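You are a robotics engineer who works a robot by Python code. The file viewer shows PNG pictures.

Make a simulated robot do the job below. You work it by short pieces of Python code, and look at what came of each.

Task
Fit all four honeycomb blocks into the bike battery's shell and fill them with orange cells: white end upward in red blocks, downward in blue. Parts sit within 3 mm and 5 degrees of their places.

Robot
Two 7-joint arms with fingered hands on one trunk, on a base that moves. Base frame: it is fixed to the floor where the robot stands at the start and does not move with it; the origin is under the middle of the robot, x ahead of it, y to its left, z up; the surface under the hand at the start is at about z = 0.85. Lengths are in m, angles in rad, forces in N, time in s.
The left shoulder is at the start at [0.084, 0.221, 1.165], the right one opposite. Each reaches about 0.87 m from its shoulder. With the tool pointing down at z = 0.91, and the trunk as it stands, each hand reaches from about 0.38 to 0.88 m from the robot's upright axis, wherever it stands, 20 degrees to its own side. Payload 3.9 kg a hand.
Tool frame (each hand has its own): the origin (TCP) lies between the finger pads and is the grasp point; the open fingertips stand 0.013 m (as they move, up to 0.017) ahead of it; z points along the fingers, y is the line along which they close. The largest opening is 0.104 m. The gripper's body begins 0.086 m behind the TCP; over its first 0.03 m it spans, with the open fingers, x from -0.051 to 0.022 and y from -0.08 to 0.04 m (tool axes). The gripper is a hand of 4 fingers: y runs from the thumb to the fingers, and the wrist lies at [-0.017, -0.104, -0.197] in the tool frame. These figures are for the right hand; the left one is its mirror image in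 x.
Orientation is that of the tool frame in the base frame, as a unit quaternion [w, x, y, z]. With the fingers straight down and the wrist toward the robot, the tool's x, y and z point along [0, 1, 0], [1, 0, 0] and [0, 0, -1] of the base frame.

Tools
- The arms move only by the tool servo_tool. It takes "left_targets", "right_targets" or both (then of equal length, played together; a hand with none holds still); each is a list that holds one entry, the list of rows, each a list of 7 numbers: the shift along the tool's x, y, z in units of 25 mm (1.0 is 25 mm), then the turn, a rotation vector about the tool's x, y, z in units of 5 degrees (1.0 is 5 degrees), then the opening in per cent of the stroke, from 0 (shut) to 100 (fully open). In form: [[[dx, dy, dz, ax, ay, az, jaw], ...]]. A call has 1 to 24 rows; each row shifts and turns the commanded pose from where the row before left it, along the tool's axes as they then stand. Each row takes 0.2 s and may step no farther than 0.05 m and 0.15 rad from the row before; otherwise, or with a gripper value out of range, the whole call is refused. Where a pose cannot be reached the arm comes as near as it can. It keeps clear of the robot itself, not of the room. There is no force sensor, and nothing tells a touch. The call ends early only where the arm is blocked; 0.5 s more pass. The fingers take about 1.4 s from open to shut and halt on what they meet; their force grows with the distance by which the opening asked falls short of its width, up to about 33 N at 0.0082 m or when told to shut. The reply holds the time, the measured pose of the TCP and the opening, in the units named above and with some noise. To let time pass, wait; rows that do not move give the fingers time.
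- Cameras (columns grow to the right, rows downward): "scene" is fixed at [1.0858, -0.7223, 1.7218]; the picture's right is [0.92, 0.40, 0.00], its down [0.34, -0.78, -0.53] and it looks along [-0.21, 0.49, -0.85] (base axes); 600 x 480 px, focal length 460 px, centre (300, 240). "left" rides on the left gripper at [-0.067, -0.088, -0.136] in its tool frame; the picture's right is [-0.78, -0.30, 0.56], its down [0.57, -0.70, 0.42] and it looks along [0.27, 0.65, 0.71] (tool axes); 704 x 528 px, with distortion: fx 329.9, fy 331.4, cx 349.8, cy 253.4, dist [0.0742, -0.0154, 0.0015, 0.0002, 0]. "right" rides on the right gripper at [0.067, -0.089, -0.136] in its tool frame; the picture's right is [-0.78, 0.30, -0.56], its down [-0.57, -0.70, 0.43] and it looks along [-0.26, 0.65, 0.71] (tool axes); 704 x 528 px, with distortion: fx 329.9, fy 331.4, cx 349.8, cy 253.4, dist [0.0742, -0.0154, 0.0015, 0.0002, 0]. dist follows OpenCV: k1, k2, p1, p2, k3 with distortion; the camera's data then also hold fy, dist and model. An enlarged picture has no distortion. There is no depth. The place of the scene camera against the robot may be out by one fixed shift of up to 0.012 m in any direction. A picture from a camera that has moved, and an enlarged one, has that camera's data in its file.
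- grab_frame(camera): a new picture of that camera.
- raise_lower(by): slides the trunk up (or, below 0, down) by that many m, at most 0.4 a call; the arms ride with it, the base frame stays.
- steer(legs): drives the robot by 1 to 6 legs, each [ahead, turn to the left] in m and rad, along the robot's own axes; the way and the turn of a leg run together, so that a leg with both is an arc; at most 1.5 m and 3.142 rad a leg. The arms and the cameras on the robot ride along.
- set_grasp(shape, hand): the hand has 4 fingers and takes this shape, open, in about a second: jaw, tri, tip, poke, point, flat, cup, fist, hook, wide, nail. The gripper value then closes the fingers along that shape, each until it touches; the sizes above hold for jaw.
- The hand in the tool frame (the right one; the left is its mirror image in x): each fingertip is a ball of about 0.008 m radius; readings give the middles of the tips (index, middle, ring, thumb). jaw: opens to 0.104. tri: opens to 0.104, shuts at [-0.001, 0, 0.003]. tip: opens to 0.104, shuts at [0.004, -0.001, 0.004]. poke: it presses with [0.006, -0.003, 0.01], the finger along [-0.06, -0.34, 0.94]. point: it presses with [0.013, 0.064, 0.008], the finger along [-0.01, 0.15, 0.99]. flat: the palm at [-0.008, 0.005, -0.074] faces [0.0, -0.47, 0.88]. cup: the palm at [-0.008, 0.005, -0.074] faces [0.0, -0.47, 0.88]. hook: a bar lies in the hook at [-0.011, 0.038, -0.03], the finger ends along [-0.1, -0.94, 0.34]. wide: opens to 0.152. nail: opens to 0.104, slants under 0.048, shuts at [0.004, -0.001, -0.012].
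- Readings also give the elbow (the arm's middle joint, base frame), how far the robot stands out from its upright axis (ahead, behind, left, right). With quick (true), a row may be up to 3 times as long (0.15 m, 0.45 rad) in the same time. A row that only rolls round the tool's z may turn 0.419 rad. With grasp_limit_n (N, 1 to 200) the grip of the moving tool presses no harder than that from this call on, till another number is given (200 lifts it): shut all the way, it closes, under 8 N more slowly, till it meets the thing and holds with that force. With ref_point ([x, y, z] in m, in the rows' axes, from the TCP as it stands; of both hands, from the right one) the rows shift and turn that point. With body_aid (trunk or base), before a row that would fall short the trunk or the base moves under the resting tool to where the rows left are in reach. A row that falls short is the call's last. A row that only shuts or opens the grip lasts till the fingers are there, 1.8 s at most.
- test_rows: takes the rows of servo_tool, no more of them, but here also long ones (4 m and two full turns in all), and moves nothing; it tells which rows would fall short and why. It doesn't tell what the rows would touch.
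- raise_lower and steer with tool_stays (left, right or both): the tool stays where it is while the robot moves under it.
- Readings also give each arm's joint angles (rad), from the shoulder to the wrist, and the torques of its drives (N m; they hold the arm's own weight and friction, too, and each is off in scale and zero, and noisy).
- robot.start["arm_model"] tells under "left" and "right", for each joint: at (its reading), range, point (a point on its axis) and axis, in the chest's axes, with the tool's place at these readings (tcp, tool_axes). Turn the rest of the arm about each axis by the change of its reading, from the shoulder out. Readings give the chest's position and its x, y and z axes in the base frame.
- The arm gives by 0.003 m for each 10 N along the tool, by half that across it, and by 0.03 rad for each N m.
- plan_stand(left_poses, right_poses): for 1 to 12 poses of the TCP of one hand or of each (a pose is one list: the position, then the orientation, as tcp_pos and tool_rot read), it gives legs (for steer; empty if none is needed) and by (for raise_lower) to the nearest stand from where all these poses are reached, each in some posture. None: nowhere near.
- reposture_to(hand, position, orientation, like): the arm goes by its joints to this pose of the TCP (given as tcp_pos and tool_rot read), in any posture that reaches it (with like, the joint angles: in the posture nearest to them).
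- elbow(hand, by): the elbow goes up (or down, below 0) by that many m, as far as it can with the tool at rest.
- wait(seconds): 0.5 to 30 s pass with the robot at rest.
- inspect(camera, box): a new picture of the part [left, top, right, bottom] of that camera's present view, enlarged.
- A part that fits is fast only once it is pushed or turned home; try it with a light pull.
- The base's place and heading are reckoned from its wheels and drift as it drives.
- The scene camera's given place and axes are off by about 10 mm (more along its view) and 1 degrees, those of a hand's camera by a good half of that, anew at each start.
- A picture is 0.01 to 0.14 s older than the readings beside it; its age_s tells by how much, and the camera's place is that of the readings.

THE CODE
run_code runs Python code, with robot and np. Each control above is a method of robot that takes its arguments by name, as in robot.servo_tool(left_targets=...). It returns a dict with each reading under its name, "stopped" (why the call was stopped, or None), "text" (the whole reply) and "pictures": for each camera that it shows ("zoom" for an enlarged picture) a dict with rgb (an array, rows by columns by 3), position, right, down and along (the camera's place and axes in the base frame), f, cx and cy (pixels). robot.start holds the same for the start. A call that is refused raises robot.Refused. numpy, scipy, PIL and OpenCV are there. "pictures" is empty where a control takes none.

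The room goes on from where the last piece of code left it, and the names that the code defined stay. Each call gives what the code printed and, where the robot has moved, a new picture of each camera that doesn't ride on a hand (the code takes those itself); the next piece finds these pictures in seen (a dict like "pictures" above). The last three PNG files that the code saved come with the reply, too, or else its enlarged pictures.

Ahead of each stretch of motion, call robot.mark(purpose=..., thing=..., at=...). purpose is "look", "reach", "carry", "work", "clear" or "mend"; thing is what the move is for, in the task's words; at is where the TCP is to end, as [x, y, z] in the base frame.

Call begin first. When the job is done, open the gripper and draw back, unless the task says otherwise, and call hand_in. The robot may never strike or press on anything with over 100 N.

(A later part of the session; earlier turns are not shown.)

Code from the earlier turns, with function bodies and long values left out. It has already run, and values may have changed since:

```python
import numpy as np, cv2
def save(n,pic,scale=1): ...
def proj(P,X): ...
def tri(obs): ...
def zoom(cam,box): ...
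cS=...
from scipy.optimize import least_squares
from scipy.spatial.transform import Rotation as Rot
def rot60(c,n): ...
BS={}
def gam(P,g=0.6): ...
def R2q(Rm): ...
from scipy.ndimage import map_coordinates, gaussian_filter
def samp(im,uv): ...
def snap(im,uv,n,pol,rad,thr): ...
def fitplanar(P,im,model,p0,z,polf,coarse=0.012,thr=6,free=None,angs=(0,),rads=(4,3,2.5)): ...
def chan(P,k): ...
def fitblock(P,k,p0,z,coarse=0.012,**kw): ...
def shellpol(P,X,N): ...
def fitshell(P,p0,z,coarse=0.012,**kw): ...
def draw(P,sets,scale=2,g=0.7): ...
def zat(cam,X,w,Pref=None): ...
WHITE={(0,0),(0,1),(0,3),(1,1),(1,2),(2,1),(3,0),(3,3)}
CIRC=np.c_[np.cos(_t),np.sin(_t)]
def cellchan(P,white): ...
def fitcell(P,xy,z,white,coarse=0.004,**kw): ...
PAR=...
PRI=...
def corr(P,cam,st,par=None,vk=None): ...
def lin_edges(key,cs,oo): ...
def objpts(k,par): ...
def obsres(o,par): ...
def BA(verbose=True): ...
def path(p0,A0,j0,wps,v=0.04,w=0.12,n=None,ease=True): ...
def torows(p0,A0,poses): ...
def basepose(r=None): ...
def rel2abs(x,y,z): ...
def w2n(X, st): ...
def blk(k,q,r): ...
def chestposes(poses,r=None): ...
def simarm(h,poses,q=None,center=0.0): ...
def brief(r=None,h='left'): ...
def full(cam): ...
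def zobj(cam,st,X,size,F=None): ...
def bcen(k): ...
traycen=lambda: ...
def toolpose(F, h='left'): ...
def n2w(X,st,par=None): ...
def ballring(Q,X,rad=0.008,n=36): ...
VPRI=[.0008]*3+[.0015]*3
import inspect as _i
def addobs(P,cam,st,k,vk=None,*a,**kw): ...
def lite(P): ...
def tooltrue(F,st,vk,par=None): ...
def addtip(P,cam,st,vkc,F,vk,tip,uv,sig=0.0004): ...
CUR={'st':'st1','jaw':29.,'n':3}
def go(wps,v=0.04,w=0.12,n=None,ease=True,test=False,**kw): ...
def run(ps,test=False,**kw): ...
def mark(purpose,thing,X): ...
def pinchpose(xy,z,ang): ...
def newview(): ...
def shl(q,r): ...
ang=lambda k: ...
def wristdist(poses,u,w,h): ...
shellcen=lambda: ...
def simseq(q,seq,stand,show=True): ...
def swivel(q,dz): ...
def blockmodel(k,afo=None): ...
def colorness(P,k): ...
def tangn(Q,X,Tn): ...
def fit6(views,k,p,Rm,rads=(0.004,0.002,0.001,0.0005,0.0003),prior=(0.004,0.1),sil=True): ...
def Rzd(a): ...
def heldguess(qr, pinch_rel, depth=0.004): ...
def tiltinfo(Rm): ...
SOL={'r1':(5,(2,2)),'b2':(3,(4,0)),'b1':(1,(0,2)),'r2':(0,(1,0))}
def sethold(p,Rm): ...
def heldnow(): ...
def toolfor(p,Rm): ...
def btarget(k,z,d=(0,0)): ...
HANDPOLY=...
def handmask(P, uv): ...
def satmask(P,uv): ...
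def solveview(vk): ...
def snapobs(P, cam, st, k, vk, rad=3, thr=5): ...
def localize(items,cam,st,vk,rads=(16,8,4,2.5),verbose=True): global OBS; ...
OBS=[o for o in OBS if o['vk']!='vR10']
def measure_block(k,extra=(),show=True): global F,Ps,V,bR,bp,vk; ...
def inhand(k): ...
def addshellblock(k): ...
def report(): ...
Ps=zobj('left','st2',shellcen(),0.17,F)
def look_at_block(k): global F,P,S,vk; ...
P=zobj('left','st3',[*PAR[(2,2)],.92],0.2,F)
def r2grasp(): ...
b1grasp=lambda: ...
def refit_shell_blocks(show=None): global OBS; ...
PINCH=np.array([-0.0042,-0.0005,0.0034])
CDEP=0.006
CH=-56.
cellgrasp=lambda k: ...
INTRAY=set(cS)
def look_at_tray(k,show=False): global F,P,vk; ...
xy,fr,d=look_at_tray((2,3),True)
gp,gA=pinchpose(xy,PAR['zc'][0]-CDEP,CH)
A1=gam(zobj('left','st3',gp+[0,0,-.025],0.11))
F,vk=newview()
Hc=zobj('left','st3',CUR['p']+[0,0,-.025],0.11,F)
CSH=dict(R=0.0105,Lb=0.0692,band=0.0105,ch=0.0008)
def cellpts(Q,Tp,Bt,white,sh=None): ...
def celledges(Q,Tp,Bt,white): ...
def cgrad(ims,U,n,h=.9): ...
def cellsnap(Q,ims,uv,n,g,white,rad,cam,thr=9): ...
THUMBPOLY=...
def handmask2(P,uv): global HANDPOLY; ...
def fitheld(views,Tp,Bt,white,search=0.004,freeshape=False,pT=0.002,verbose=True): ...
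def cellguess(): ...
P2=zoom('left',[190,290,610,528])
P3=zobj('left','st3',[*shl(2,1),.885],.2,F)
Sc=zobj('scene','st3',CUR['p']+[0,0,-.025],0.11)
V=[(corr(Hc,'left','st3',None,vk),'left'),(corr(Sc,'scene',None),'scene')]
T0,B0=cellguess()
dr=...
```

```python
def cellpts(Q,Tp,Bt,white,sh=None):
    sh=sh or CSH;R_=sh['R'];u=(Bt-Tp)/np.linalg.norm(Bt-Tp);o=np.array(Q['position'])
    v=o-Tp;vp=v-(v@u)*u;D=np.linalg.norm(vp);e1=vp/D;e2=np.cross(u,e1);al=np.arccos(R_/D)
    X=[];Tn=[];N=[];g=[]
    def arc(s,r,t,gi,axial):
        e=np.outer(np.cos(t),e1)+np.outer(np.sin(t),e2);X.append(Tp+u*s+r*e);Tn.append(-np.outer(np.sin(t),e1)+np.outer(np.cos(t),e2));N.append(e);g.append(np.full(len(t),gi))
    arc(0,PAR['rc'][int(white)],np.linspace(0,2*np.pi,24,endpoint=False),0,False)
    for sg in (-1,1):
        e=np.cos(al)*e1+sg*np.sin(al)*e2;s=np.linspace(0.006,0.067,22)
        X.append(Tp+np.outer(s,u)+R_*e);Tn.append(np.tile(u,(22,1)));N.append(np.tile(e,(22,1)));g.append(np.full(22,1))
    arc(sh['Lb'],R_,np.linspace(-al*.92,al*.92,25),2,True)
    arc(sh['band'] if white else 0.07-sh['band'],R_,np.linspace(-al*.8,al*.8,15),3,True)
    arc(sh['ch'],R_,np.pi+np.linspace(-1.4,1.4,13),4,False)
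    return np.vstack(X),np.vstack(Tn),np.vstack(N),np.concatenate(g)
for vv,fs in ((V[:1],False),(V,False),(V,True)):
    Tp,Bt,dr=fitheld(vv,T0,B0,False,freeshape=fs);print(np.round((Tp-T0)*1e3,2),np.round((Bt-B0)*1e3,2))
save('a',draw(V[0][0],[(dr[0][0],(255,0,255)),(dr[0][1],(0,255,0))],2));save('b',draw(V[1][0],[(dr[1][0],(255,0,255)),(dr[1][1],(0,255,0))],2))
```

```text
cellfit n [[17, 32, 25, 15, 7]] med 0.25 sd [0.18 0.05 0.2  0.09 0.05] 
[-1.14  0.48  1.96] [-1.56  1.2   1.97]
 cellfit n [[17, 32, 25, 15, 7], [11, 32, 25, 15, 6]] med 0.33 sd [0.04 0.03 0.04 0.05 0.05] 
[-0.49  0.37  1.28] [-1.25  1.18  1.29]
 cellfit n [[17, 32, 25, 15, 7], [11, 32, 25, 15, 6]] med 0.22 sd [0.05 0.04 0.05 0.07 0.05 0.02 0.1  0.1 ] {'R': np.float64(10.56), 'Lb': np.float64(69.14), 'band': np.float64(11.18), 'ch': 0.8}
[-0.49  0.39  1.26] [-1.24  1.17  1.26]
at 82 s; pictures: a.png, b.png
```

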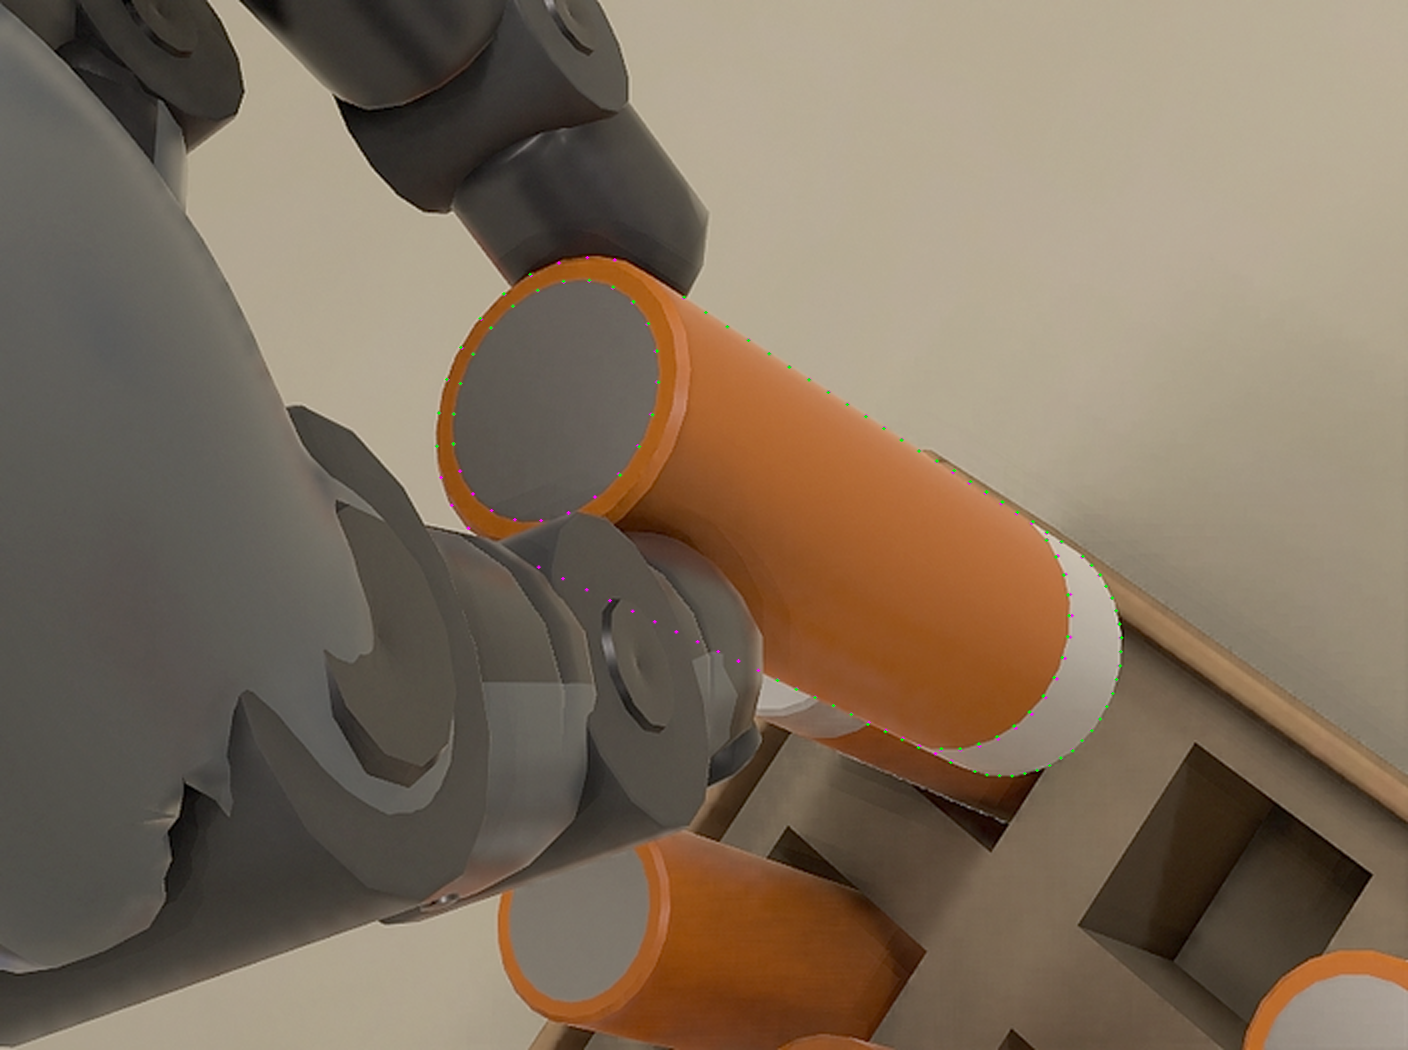

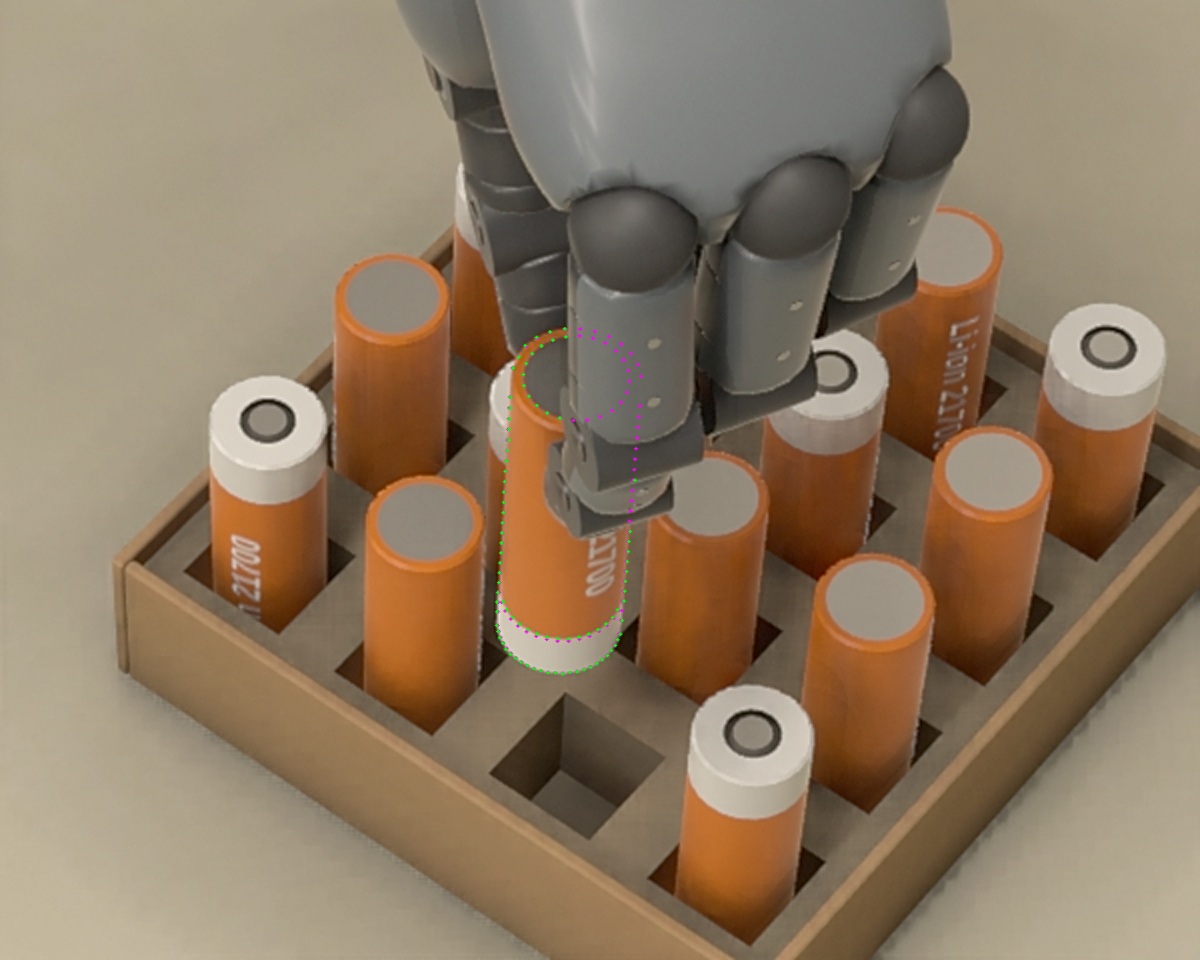

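```python
CSH.update(R=0.01056,Lb=0.06914,band=0.01118)
T1,B1,_=fitheld(V[:1],T0,B0,False);print('hand only - joint',np.round((T1-Tp)*1e3,2),np.round((B1-Bt)*1e3,2))
HC={}
def setcell(Tp,Bt): HC['T']=CUR['A'].T@(Tp-CUR['p']);HC['B']=CUR['A'].T@(Bt-CUR['p'])
def cellnow(): return CUR['p']+CUR['A']@HC['T'],CUR['p']+CUR['A']@HC['B']
def toolforcell(xy,zb,A=None,frac=1.):
    A=CUR['A'] if A is None else A;u=A@(HC['B']-HC['T']);u/=np.linalg.norm(u);ax=np.cross(u,[0,0,-1.])
    A=Rot.from_rotvec(ax*frac).as_matrix()@A
    return np.array([xy[0],xy[1],zb])-A@HC['B'],A
HOLE={}
for k,(n,t) in SOL.items():
    for c in BS[k]: cc=rot60(c,n);HOLE[(cc[0]+t[0],cc[1]+t[1])]=(k,c)
def hole(h): k,c=HOLE[h];return blk(k+'S',*c)
FILLED={}
def look_at_hole(h,white,show=True,useright=True):
    global F,vk,V,Tp,Bt,Ps
    F,vk=newview();st='st3';ZT=PAR['zb2'][0]
    Ps=zobj('left',st,[*shl(2,1),ZT],0.17,F);Hc=zobj('left',st,np.mean(cellnow(),0)+[0,0,-.008],0.115,F)
    localize([(Ps,k+'S') for k in SOL]+[(Hc,k+'S') for k in SOL],'left',st,vk,rads=(14,7,4,2.5),verbose=False)
    ob=[o for o in OBS if o['vk']==vk];rr=np.concatenate([obsres(o,PAR) for o in ob])
    tp,tA=tooltrue(F,st,vk);print('hole',h,'edges',len(rr),'rms %.2f'%rr.std(),'true-cmd',np.round((tp-CUR['p'])*1e3,2),np.round(Rot.from_matrix(tA@CUR['A'].T).as_rotvec()*1e3,1));CUR['p'],CUR['A']=tp,tA
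    V=[(corr(Hc,'left',st,None,vk),'left')];T0,B0=cellnow()
    Tp,Bt,dr=fitheld(V,T0,B0,white);H=np.r_[hole(h),ZT]
    print(' hand: foot err',np.round((Bt-H)*1e3,2),'lean',np.round(np.degrees((Tp-Bt)[:2]/.07),2),'in-hand shift',np.round((Tp-T0)*1e3,2),np.round((Bt-B0)*1e3,2))
    if useright:
        rk='vR%d'%CUR['n'];Pr=zobj('right',st,[*shl(2,1),0.905],0.17);PAR[rk]=PAR[CUR.get('rk','vR16')].copy();PRI[rk]=VPRI;CUR['rk']=rk
        localize([(Pr,k+'S') for k in SOL],'right',st,rk,rads=(5,3,2),verbose=False)
        V.append((corr(Pr,'right',st,None,rk),'right'));V.append((corr(zobj('scene',None,Bt,.1),'scene',None),'scene'))
        Tp,Bt,dr=fitheld(V,Tp,Bt,white,search=0)
        print(' all : foot err',np.round((Bt-H)*1e3,2),'lean',np.round(np.degrees((Tp-Bt)[:2]/.07),2))
    setcell(Tp,Bt)
    if show:
        for nm,(Q,cam),d in zip('abc',V,dr):
            save(nm,draw(Q,[(d[0],(255,0,255)),(d[1],(0,255,0))]+([(o['E'][o['ok']],(255,255,0)) for o in OBS if o['vk'] in(vk,CUR.get('rk')) and o['P']['cx']==Q['cx'] and o['cam']==cam]),1.6))
    return Bt-H
setcell(Tp,Bt);ZT=PAR['zb2'][0]
hp,hA=toolforcell(hole((5,0)),ZT+0.004)
go([(np.array([hp[0]-.012,hp[1]+.07,1.0]),hA,15),(hp+[0,0.005,.018],hA,15),(hp,hA,15)],v=0.042);brief()
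e=look_at_hole((5,0),False)
```

```text
cellfit n [[17, 32, 25, 15, 7]] med 0.22 sd [0.18 0.05 0.2  0.1  0.05] 
hand only - joint [-0.45  0.05  0.45] [-0.19  0.01  0.45]
t 83.8 left [ 1.0103 -0.4175  0.9535] psi -40.61 zaxis [ 0.005  -0.0109 -0.9999] w 0.0175 tips [-0.0078, 0.0143, 0.0042] [-0.0001, -0.0177, 0.0031] 
  q [-0.414, 1.246, 0.653, 1.353, 1.068, -1.103, 0.295] elbow uw [0.6835 0.0753 1.0895] tau [4.99, 13.23, 7.5, 2.09, -1.7, 0.59, 0.07] chest [0.1777, -0.1189, 1.1604]
hole (5, 0) edges 715 rms 0.21 true-cmd [ 0.81 -0.17 -0.85] [3.1 5.6 7.6]
 cellfit n [[17, 33, 25, 15, 7]] med 0.22 sd [0.19 0.06 0.21 0.1  0.06] 
 hand: foot err [-0.04 -0.93  3.23] lean [0.19 0.48] in-hand shift [-0.65 -0.14  0.07] [-0.49 -0.94  0.07]
 cellfit n [[17, 33, 25, 15, 7], [7, 39, 6, 2, 1], [8, 22, 20, 9, 5]] med 0.29 sd [0.04 0.03 0.05 0.05 0.05] 
 all : foot err [-0.05 -0.9   3.26] lean [0.21 0.51]
at 84 s; pictures: scene, a.png, b.png, c.png
```

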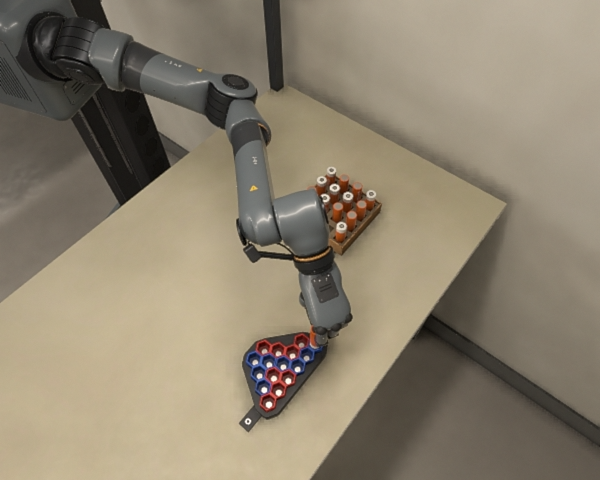

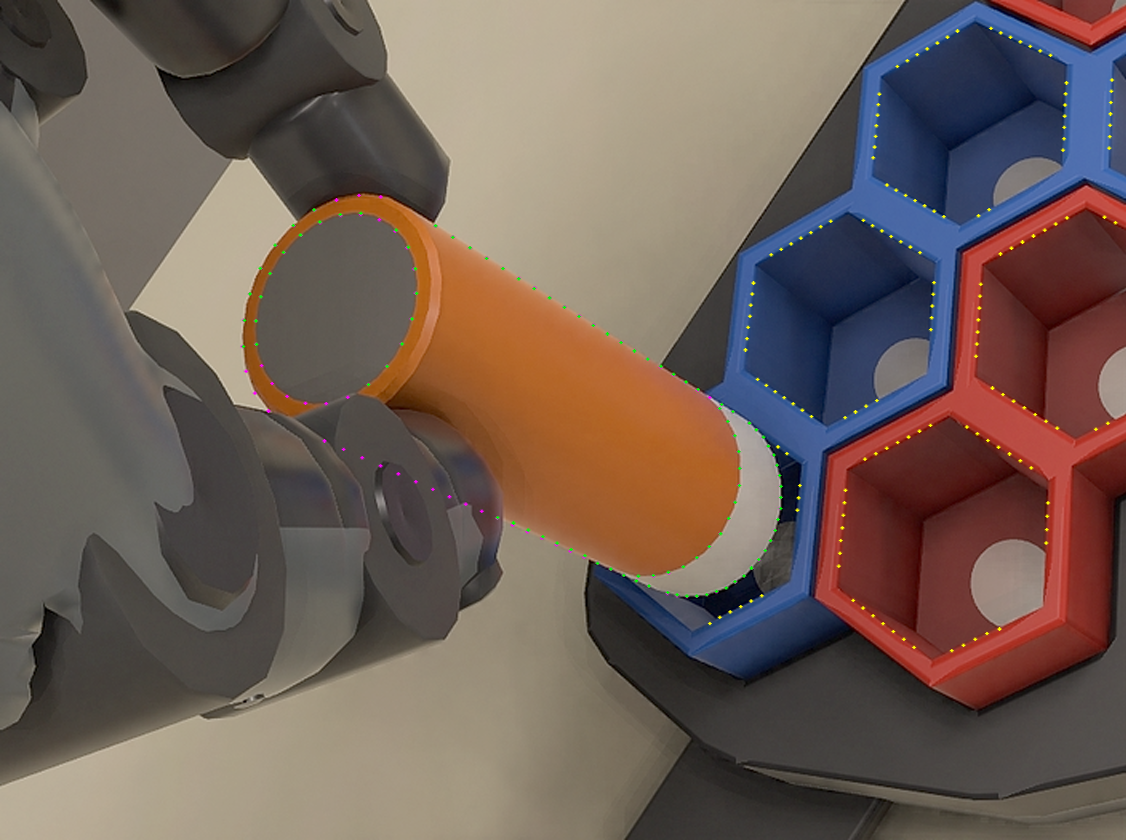

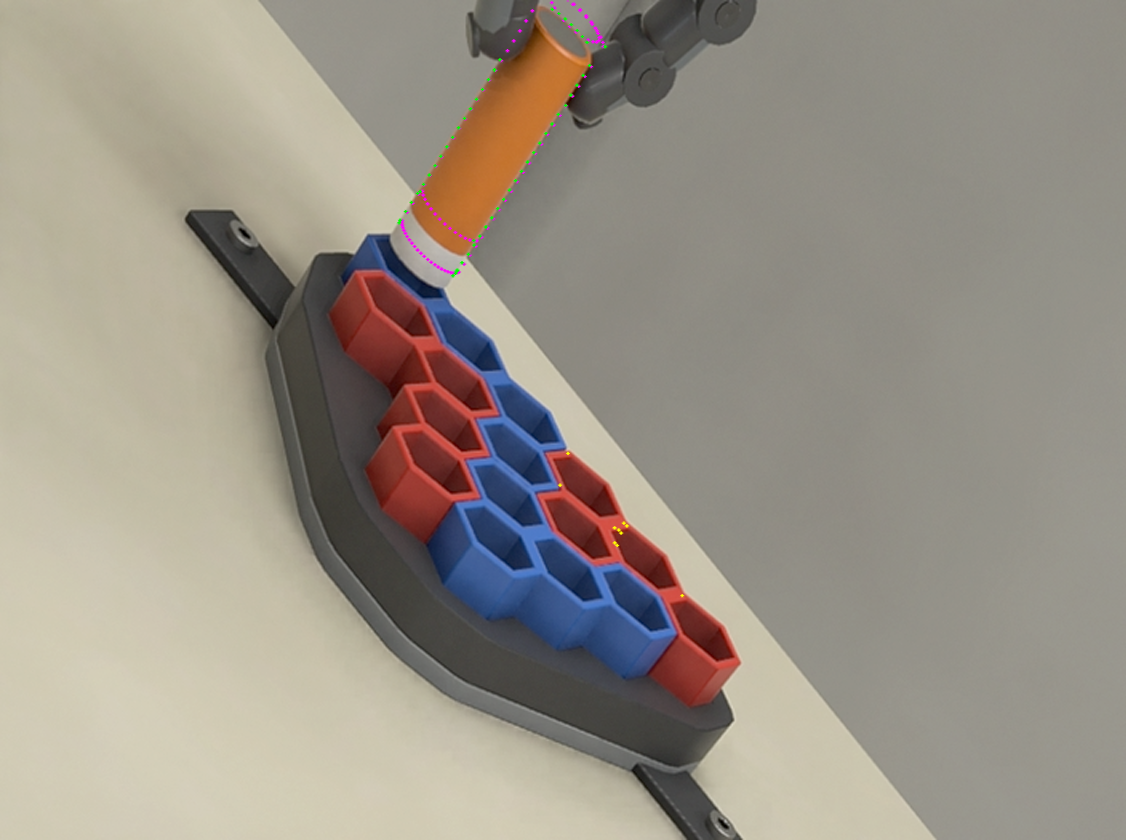

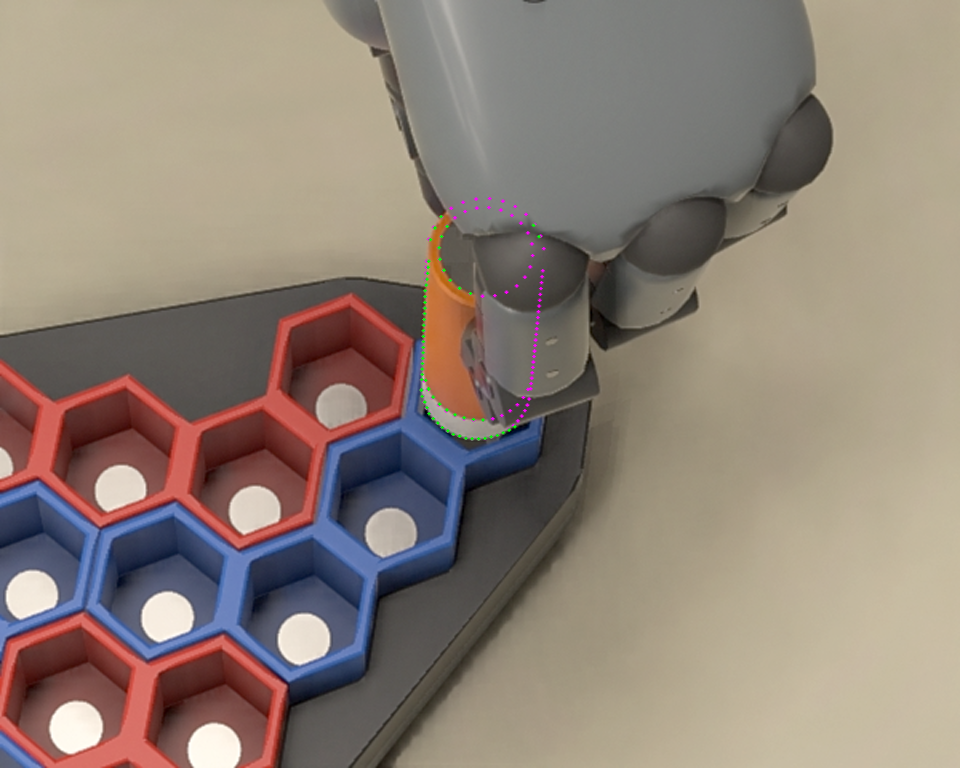

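```python
RREF=lite(full('right'))
def rzoom(X,size):
    Q=corr(RREF,'right','st3',None,CUR.get('rk'));w=max(size*RREF['f']/((np.array(X)-Q['position'])@Q['along']),118)
    P=dict(zat('right',np.array(X),w,Q));P.update({k:RREF[k] for k in ('position','right','down','along')});return P
CUR['rk']=None
OBS=[o for o in OBS if o['vk']!='vR31'];PAR['vRref']=np.zeros(6);PRI['vRref']=[.001]*3+[.002]*3
Pr=rzoom([*shl(2,1),0.905],0.17)
for k in ('r1S','b1S','r2S'): addobs(Pr,'right','st3',k,'vRref',.012)
solveview('vRref');CUR['rk']='vRref';localize([(Pr,k+'S') for k in SOL],'right','st3','vRref',rads=(3,2))
src=_i.getsource(look_at_hole) if False else None
def look_at_hole(h,white,show=True,useright=True):
    global F,vk,V,Tp,Bt,Ps
    F,vk=newview();st='st3';ZT=PAR['zb2'][0]
    Ps=zobj('left',st,[*shl(2,1),ZT],0.17,F);Hc=zobj('left',st,np.mean(cellnow(),0)+[0,0,-.008],0.115,F)
    localize([(Ps,k+'S') for k in SOL]+[(Hc,k+'S') for k in SOL],'left',st,vk,rads=(14,7,4,2.5),verbose=False)
    ob=[o for o in OBS if o['vk']==vk];rr=np.concatenate([obsres(o,PAR) for o in ob])
    tp,tA=tooltrue(F,st,vk);print('hole',h,'edges',len(rr),'rms %.2f'%rr.std(),'true-cmd',np.round((tp-CUR['p'])*1e3,2),np.round(Rot.from_matrix(tA@CUR['A'].T).as_rotvec()*1e3,1));CUR['p'],CUR['A']=tp,tA
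    V=[(corr(Hc,'left',st,None,vk),'left')];T0,B0=cellnow()
    Tp,Bt,dr=fitheld(V,T0,B0,white,verbose=show);H=np.r_[hole(h),ZT]
    print(' hand: foot err',np.round((Bt-H)*1e3,2),'lean',np.round(np.degrees((Tp-Bt)[:2]/.07),2),'in-hand shift',np.round((Tp-T0)*1e3,2),np.round((Bt-B0)*1e3,2))
    if useright:
        Pr=rzoom([*(shl(2,1)+hole(h))/2,0.912],0.17);rk='vRref'
        localize([(Pr,k+'S') for k in SOL],'right',st,rk,rads=(5,3,2),verbose=False)
        V.append((corr(Pr,'right',st,None,rk),'right'));V.append((corr(zobj('scene',None,Bt,.1),'scene',None),'scene'))
        Tp,Bt,dr=fitheld(V,Tp,Bt,white,search=0,verbose=show)
        print(' all : foot err',np.round((Bt-H)*1e3,2),'lean',np.round(np.degrees((Tp-Bt)[:2]/.07),2),'right edges',sum(int(o['ok'].sum()) for o in OBS if o['vk']==rk))
    setcell(Tp,Bt)
    if show:
        for nm,(Q,cam),d in zip('abc',V,dr):
            save(nm,draw(Q,[(d[0],(255,0,255)),(d[1],(0,255,0))]+([(o['E'][o['ok']],(255,255,0)) for o in OBS if o['vk'] in(vk,'vRref') and o['P']['cx']==Q['cx'] and o['cam']==cam]),1.4))
    return Bt-H
e=look_at_hole((5,0),False,show=False)
h=(5,0)
run([(*toolforcell(hole(h),ZT+z),15) for z in (0.002,0.0005,-0.001,-0.003)]);brief()
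e=look_at_hole(h,False)
```

```text
right r1S d mm [-6.29 -1.36] [0.2538 0.0213 0.0268] frac 0.98 rms 0.31 
right b1S d mm [-6.19 -1.09] [2.3458 0.0215 0.0268] frac 1.0 rms 0.31 
right r2S d mm [-6.3  -1.06] [1.3011 0.0215 0.0268] frac 1.0 rms 0.23 
vRref [-0.02  0.85  0.55 -0.03 -1.61 -0.08] +- [0.69 0.97 0.84 0.67 0.71 0.86] [('r1S', 168, 0.49), ('b2S', 117, 0.4), ('b1S', 166, 0.4), ('r2S', 158, 0.33)]
hole (5, 0) edges 713 rms 0.21 true-cmd [-0.01  0.02  0.03] [0.  0.2 0.1]
 hand: foot err [-0.07 -0.93  3.31] lean [0.19 0.49] in-hand shift [-0.05 -0.07  0.02] [-0.01 -0.05  0.02]
 all : foot err [-0.03 -0.91  3.19] lean [0.25 0.49] right edges 615
t 85.0 left [ 1.0112 -0.4147  0.9471] psi -40.72 zaxis [ 0.0158 -0.0104 -0.9998] w 0.0175 tips [-0.0078, 0.0143, 0.0042] [-0.0001, -0.0177, 0.0031] 
  q [-0.419, 1.234, 0.646, 1.36, 1.052, -1.087, 0.298] elbow uw [0.6804 0.0803 1.0877] tau [5.0, 13.24, 7.76, 2.24, -1.5, 0.5, 0.05] chest [0.1776, -0.1188, 1.1604]
hole (5, 0) edges 703 rms 0.20 true-cmd [ 0.29  0.97 -0.35] [-6.2 -4.9 -0.2]
 cellfit n [[17, 30, 9, 15, 7]] med 0.22 sd [0.17 0.05 0.19 0.1  0.06] 
 hand: foot err [ 0.33  0.47 -3.14] lean [-0.2   0.44] in-hand shift [-0.19  0.01  0.21] [-0.29 -0.1   0.21]
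 cellfit n [[17, 30, 8, 15, 7], [24, 40, 15, 15, 11], [8, 21, 20, 9, 5]] med 0.36 sd [0.05 0.04 0.04 0.06 0.06] 
 all : foot err [ 0.39  0.49 -3.31] lean [-0.09  0.42] right edges 594
at 85 s; pictures: scene, a.png, b.png, c.png
```

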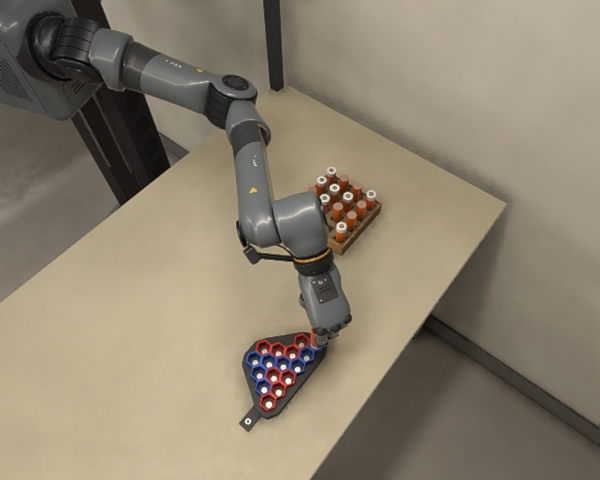

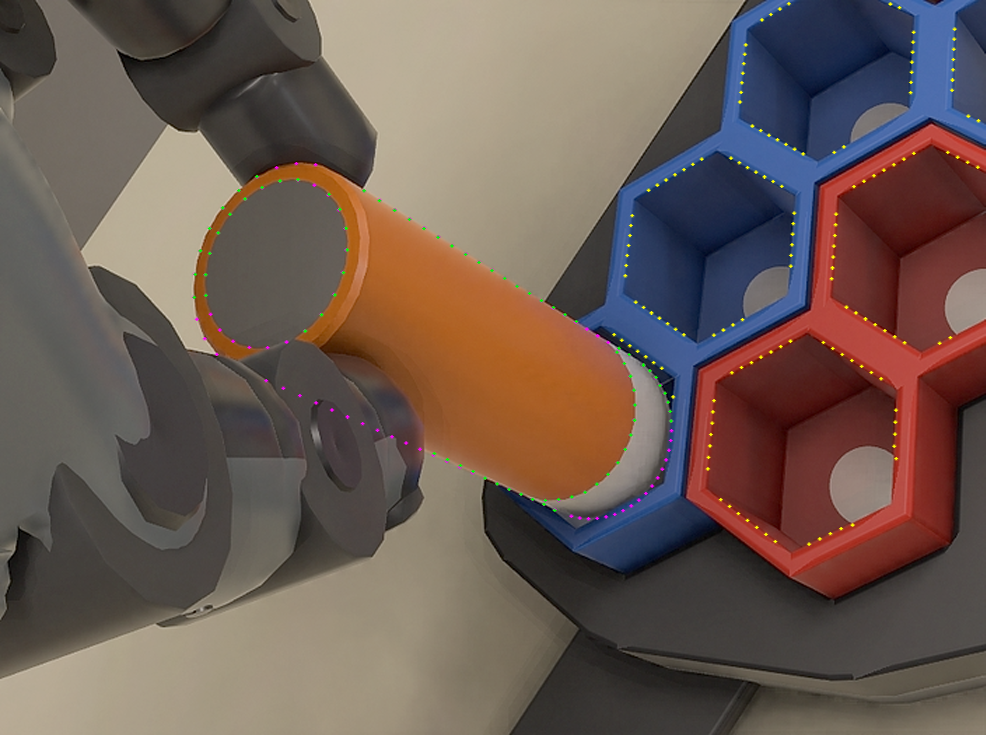

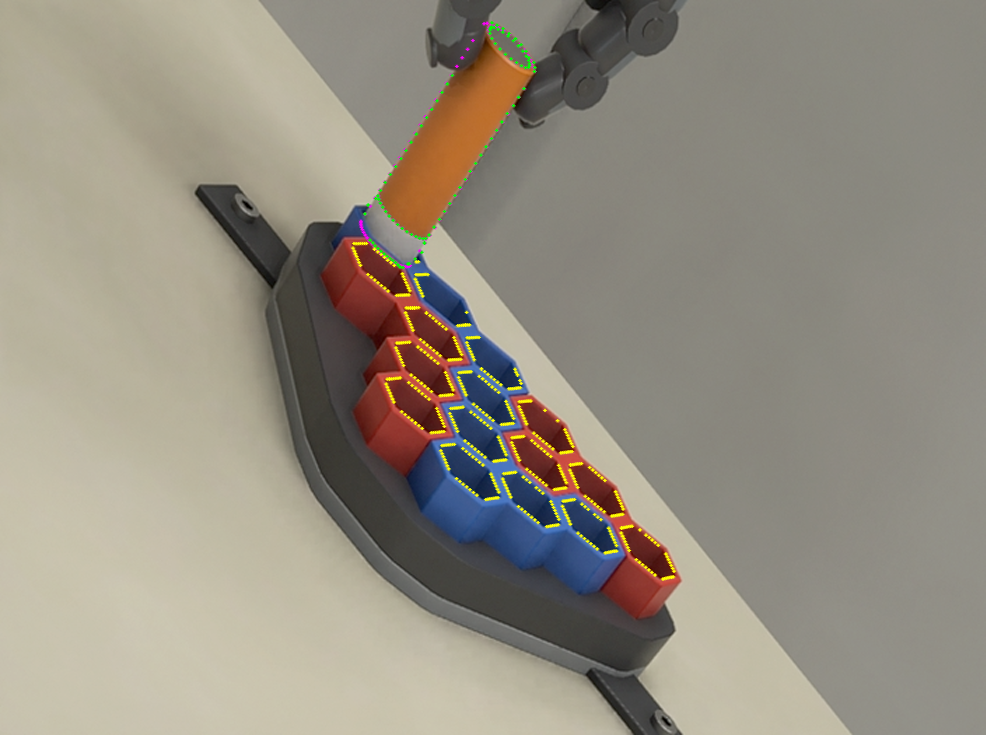

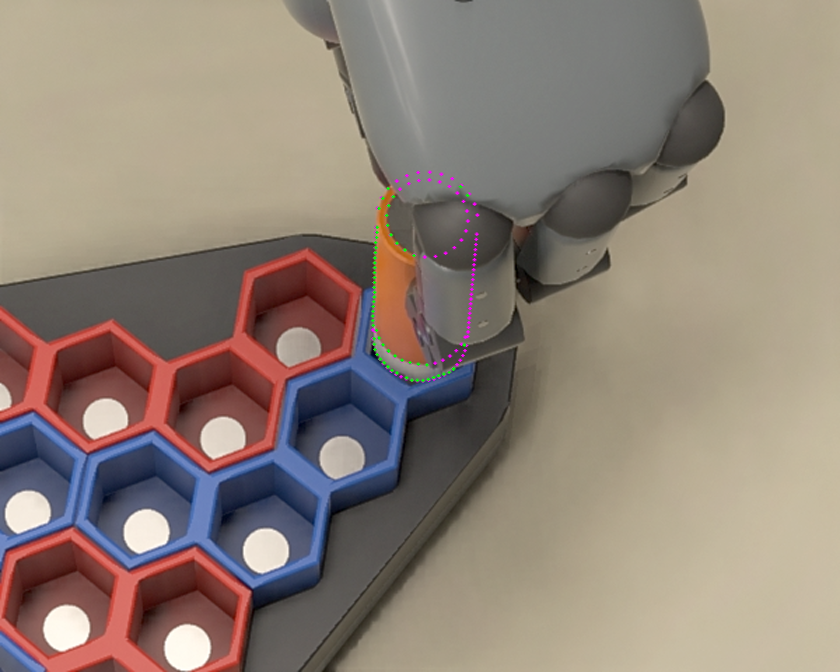

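```python
run([(*toolforcell(hole(h),ZT+z,frac=.5),15) for z in (-0.010,-0.019,-0.0235,-0.0255)]);brief()
e=look_at_hole(h,False)
```

```text
t 86.3 left [ 1.0103 -0.416   0.9264] psi -40.61 zaxis [ 0.0124 -0.0031 -0.9999] w 0.0169 tips [-0.0078, 0.0143, 0.0042] [-0.0003, -0.018, 0.002] 
  q [-0.403, 1.213, 0.604, 1.349, 1.035, -1.056, 0.3] elbow uw [0.6788 0.0786 1.0783] tau [3.65, 12.02, 6.74, 2.13, -1.19, 0.23, 0.03] chest [0.1776, -0.1192, 1.1599]
hole (5, 0) edges 721 rms 0.43 true-cmd [-0.85  0.54  1.7 ] [ 4.4 -2.  -0.4]
 cellfit n [[17, 15, 1, 7, 7]] med 0.48 sd [0.34 0.08 0.37 0.2  0.13] 
 hand: foot err [  4.55   0.81 -26.14] lean [-2.48 -0.6 ] in-hand shift [ 2.42 -0.71 -2.38] [ 5.26 -0.03 -2.31]
 cellfit n [[12, 15, 3, 7, 7], [24, 29, 2, 3, 11], [7, 8, 2, 4, 4]] med 0.69 sd [0.08 0.04 0.08 0.12 0.09] 
 all : foot err [  3.58   0.71 -23.95] lean [-3.41 -0.12] right edges 596
at 86 s; pictures: scene, a.png, b.png, c.png
```

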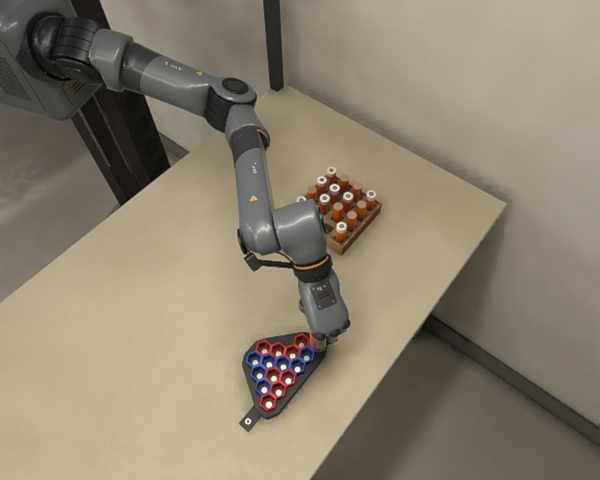

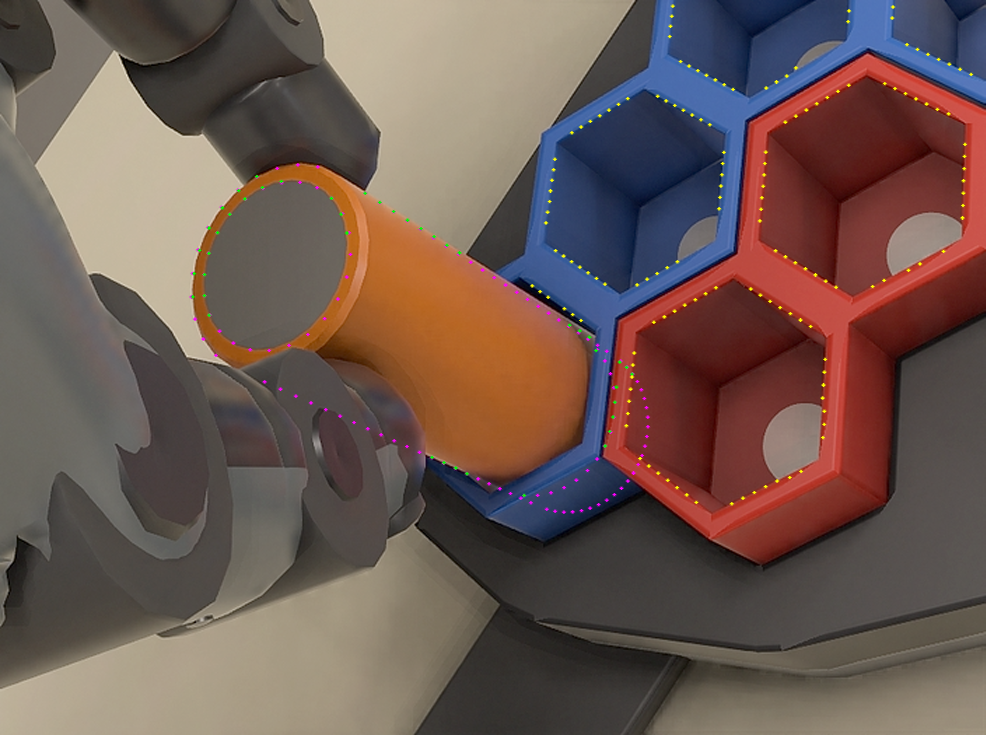

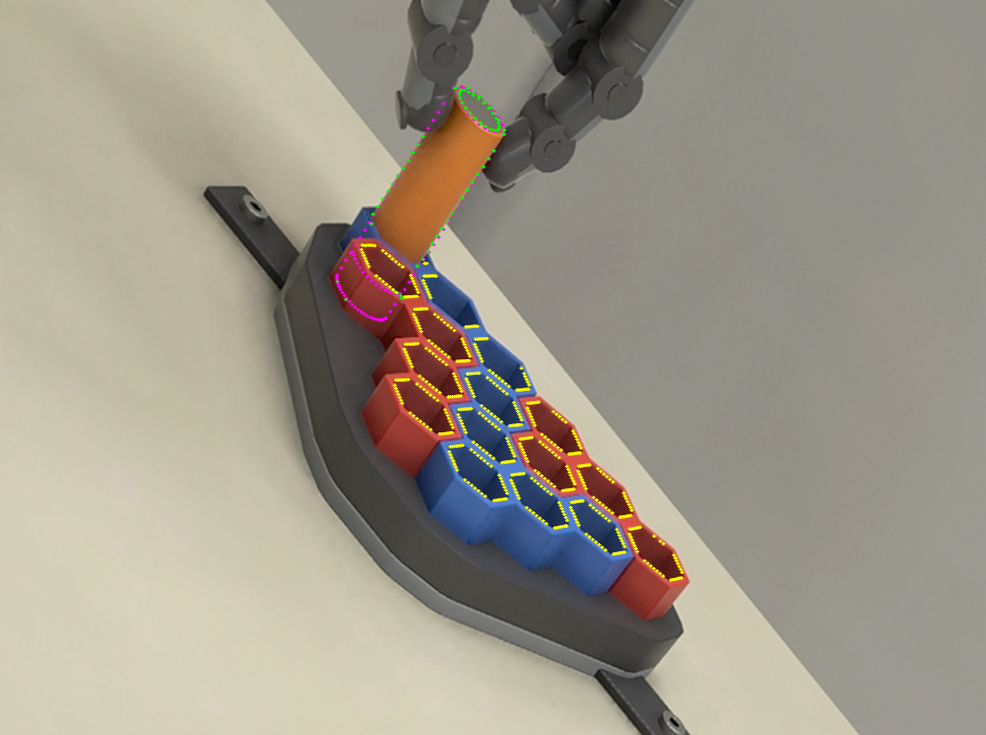

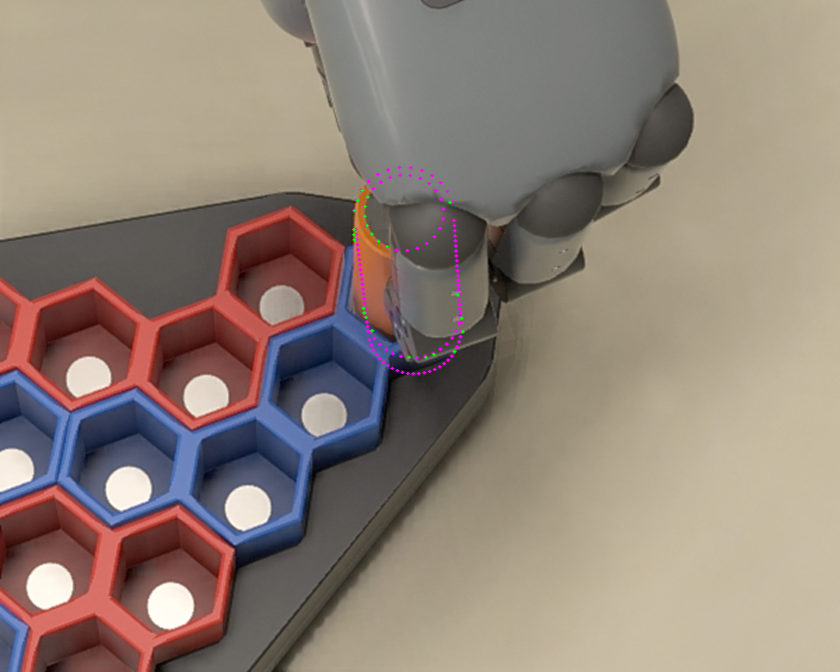

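```python
S2=zobj('scene',None,shellcen(),.1);Q=corr(S2,'scene',None)
for hh in [(0,0),(1,1),(0,2),(1,0),(0,1)]:
    p,inf=fitplanar(Q,chan(Q,'g'),lambda p:(CIRC*p[3],CIRC),[*hole(hh),0,.005],ZT-0.025,lambda P,X,N:-np.ones(len(X)),0.002,free=[0,1,3])
    o=Q['position'];X=np.r_[p[:2],ZT-.025];d=(X-o);t=((hole(hh)-o[:2])@d[:2])/(d[:2]@d[:2])
    print(hh,'disc depth',round((ZT-(o+t*d)[2])*1e3,2),'r',round(p[3]*1e3,2),round(inf['frac'],2))
# top of the held cell from the three cameras
obs=[]
for Qc,cam in V:
    p,inf=fitcell(Qc,hole(h),ZT+0.046,False,0.006 if cam=='right' else 0.003);print(cam,p,inf['frac'])
    if inf['frac']>.5: obs.append((Qc,*proj(Qc,np.r_[p[:2],ZT+.046])[0]))
X,rs=tri(obs);print((X-np.r_[hole(h),ZT])*1e3,rs)
```

```text
(0, 0) disc depth 23.36 r 5.08 0.75
(1, 1) disc depth 23.32 r 5.08 0.88
(0, 2) disc depth 23.25 r 5.06 0.83
(1, 0) disc depth 23.36 r 5.08 1.0
(0, 1) disc depth 23.21 r 5.08 1.0
left [ 0.9987 -0.4369  0.      0.0086] 1.0
right [ 0.9983 -0.4368  0.      0.0081] 1.0
scene [ 0.9989 -0.4365  0.      0.0088] 0.2916666666666667
[-0.3126  0.5748 45.8997] [0.0001, 0.0001]
at 86 s; pictures: 408_zoom.png
```

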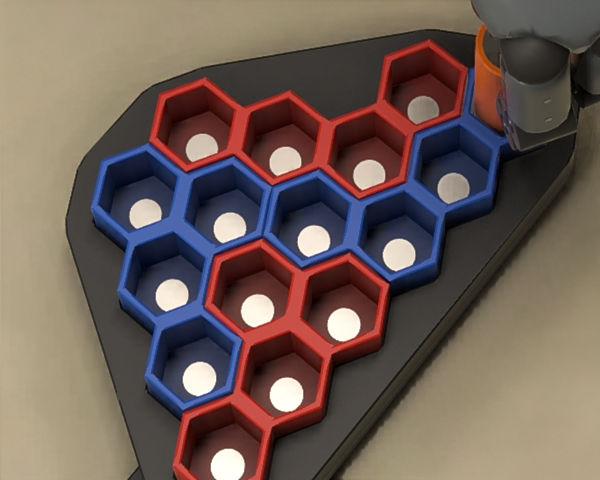

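```python
_cellsnap=cellsnap
def cellsnap(Q,ims,uv,n,g,white,rad,cam,thr=9):
    E,ok=_cellsnap(Q,ims,uv,n,g,white,rad,cam,thr);return E,ok&CUR['vis']
_celledges=celledges
def celledges(Q,Tp,Bt,white):
    uv,n,g=_celledges(Q,Tp,Bt,white);X=cellpts(Q,Tp,Bt,white)[0];CUR['vis']=X[:,2]>PAR['zb2'][0]-0.0003;return uv,n,g
HC0={'T':PINCH+[0,0,-0.0073]+[-0.0003,-0.0006,0],'B':PINCH+[0,0,0.0627]+[-0.0003,-0.0012,0]}
GJ,OJ=15,29
SEAT=0.024
def clearance(ps,held,skip=None):
    # least gap between the moving parts and the standing cells, corners rounded as the lagging arm does
    pts=[(CUR['p'],CUR['A'])]+[(p,A) for p,A,j in ps];best=1
    st=[(*PAR[c],0.925) for c in INTRAY if c!=skip]+[(*hole(c),0.9312) for c in FILLED if c!=skip]
    if not st:return 1
    st=np.array(st);loc=[(HC['B'],0.0105,0)] if held else [];loc+=[(np.array([-.009,.019,.0045]),.008,1),(np.array([0,-.02,.003]),.008,1)]
    for l,r_,ball in loc:
        X=np.array([p+A@l for p,A in pts]);M=(X[1:]+X[:-1])/2
        segs=list(zip(X[:-1],X[1:]))+list(zip(M[:-1],M[1:]))
        for a,b in segs:
            for t in np.linspace(0,1,9):
                x=a+(b-a)*t;dh=np.linalg.norm(st[:,:2]-x[:2],axis=1)-.0105;dz=x[2]-st[:,2]
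                d=np.hypot(np.clip(dh,0,None),np.clip(dz,0,None))-r_ if ball else np.maximum(dh-r_,dz)
                best=min(best,d.min())
    return best
def release_and_fetch(h,nxt):
    global gp,gA
    p,A=CUR['p'].copy(),CUR['A'].copy()
    mark('clear','orange cell',p+[0,0,.025])
    run([(p,A,OJ)]);FILLED[h]=True
    ps=[(p+[0,0,.008],A,OJ),(p+[0,0,.024],A,OJ)]
    if nxt is None: return ps
    gp,gA=cellgrasp(nxt);d=gp-p;d[2]=0;d/=np.linalg.norm(d);zt=max(p[2]+.036,0.968)
    ps+=path(*ps[-1],[(np.r_[(p+d*.05)[:2],zt],gA,OJ),(np.r_[(gp-d*.035)[:2],0.960],gA,OJ),(gp+[0,0,.021],gA,OJ)],v=0.045)
    c=clearance(ps[2:],False,h);assert c>.001,c
    mark('reach','orange cell',gp);run(ps)
def check_pack(show=None,only=None):
    S2=zobj('scene',None,[*shl(2,1),0.915],.1);Q=corr(S2,'scene',None);Pr=rzoom([*shl(2,1),0.912],0.17)
    localize([(Pr,k+'S') for k in SOL],'right','st3','vRref',rads=(4,3,2),verbose=False);Qr=corr(Pr,'right','st3',None,'vRref');s1=[];s2=[]
    for hh in FILLED:
        if only and hh not in only: continue
        w=HOLE[hh][0][0]=='r';z=ZT+0.07-SEAT
        p,inf=fitcell(Q,hole(hh),z,w,0.004);s1.append((inf['uv'],(0,255,0)))
        p2,inf2=fitcell(Qr,p[:2],z,w,0.004);s2.append((inf2['uv'],(0,255,0)))
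        X,rs=tri([(Q,*proj(Q,np.r_[p[:2],z])[0]),(Qr,*proj(Qr,np.r_[p2[:2],z])[0])])
        print(' cell',hh,'white up' if w else 'white down','top - seat',np.round((X-np.r_[hole(hh),z])*1e3,1),'fits',round(inf['frac'],2),round(inf2['frac'],2))
    if show: save(show[0],draw(Q,s1,1.4));save(show[1],draw(Qr,s2,1.4))
CDEP=0.0045
release_and_fetch((5,0),(1,3));brief()
check_pack('bc');refit_shell_blocks();xy,fr,d=look_at_tray((1,3),True)
```

```text
t 90.1 left [ 0.8932 -0.1608  0.9428] psi -40.97 zaxis [-0.0026  0.001  -1.    ] w 0.0293 tips [-0.0094, 0.0216, 0.0051] [0.0002, -0.0241, 0.0034] 
  q [-0.836, 0.499, 1.288, 2.026, 1.105, -1.374, -0.03] elbow uw [0.4931 0.1849 1.0073] tau [-7.13, 8.11, 6.77, 2.65, -1.07, 0.47, 0.09] chest [0.1782, -0.1177, 1.1587]
 cell (5, 0) white down top - seat [-0.4  0.7 -0. ] fits 1.0 1.0
r1 moved [-0.  -0.   0.1] 0.87
b2 moved [-0.36  0.13  0.86] 0.84
b1 moved [-0.   -0.    0.04] 0.89
r2 moved [-0.    0.    0.04] 0.89
r1 offset mm [0.07 0.15] deg 0.02
b2 offset mm [0.01 0.16] deg 0.06
b1 offset mm [0.37 0.04] deg -0.05
r2 offset mm [ 0.46 -0.32] deg 0.0
vL35 [ 1.48 -0.35 -0.96 -0.23  0.19 -0.44] +- [0.15 0.21 0.22 1.15 1.02 0.61] [((0, 2), 12, 0.34), ((1, 3), 15, 0.24), ((0, 3), 24, 0.37), ((0, 1), 24, 0.17), ((1, 0), 24, 0.18), ((1, 1), 24, 0.15), ((2, 0), 24, 0.12), ((3, 0), 24, 0.1)]
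tray: true-cmd [ 1.42  0.05 -0.8 ] [ 3.7  2.6 -1.8] cell off [-0.    0.02] 1.0 n 8
at 90 s; pictures: scene, b.png, c.png, a.png
```

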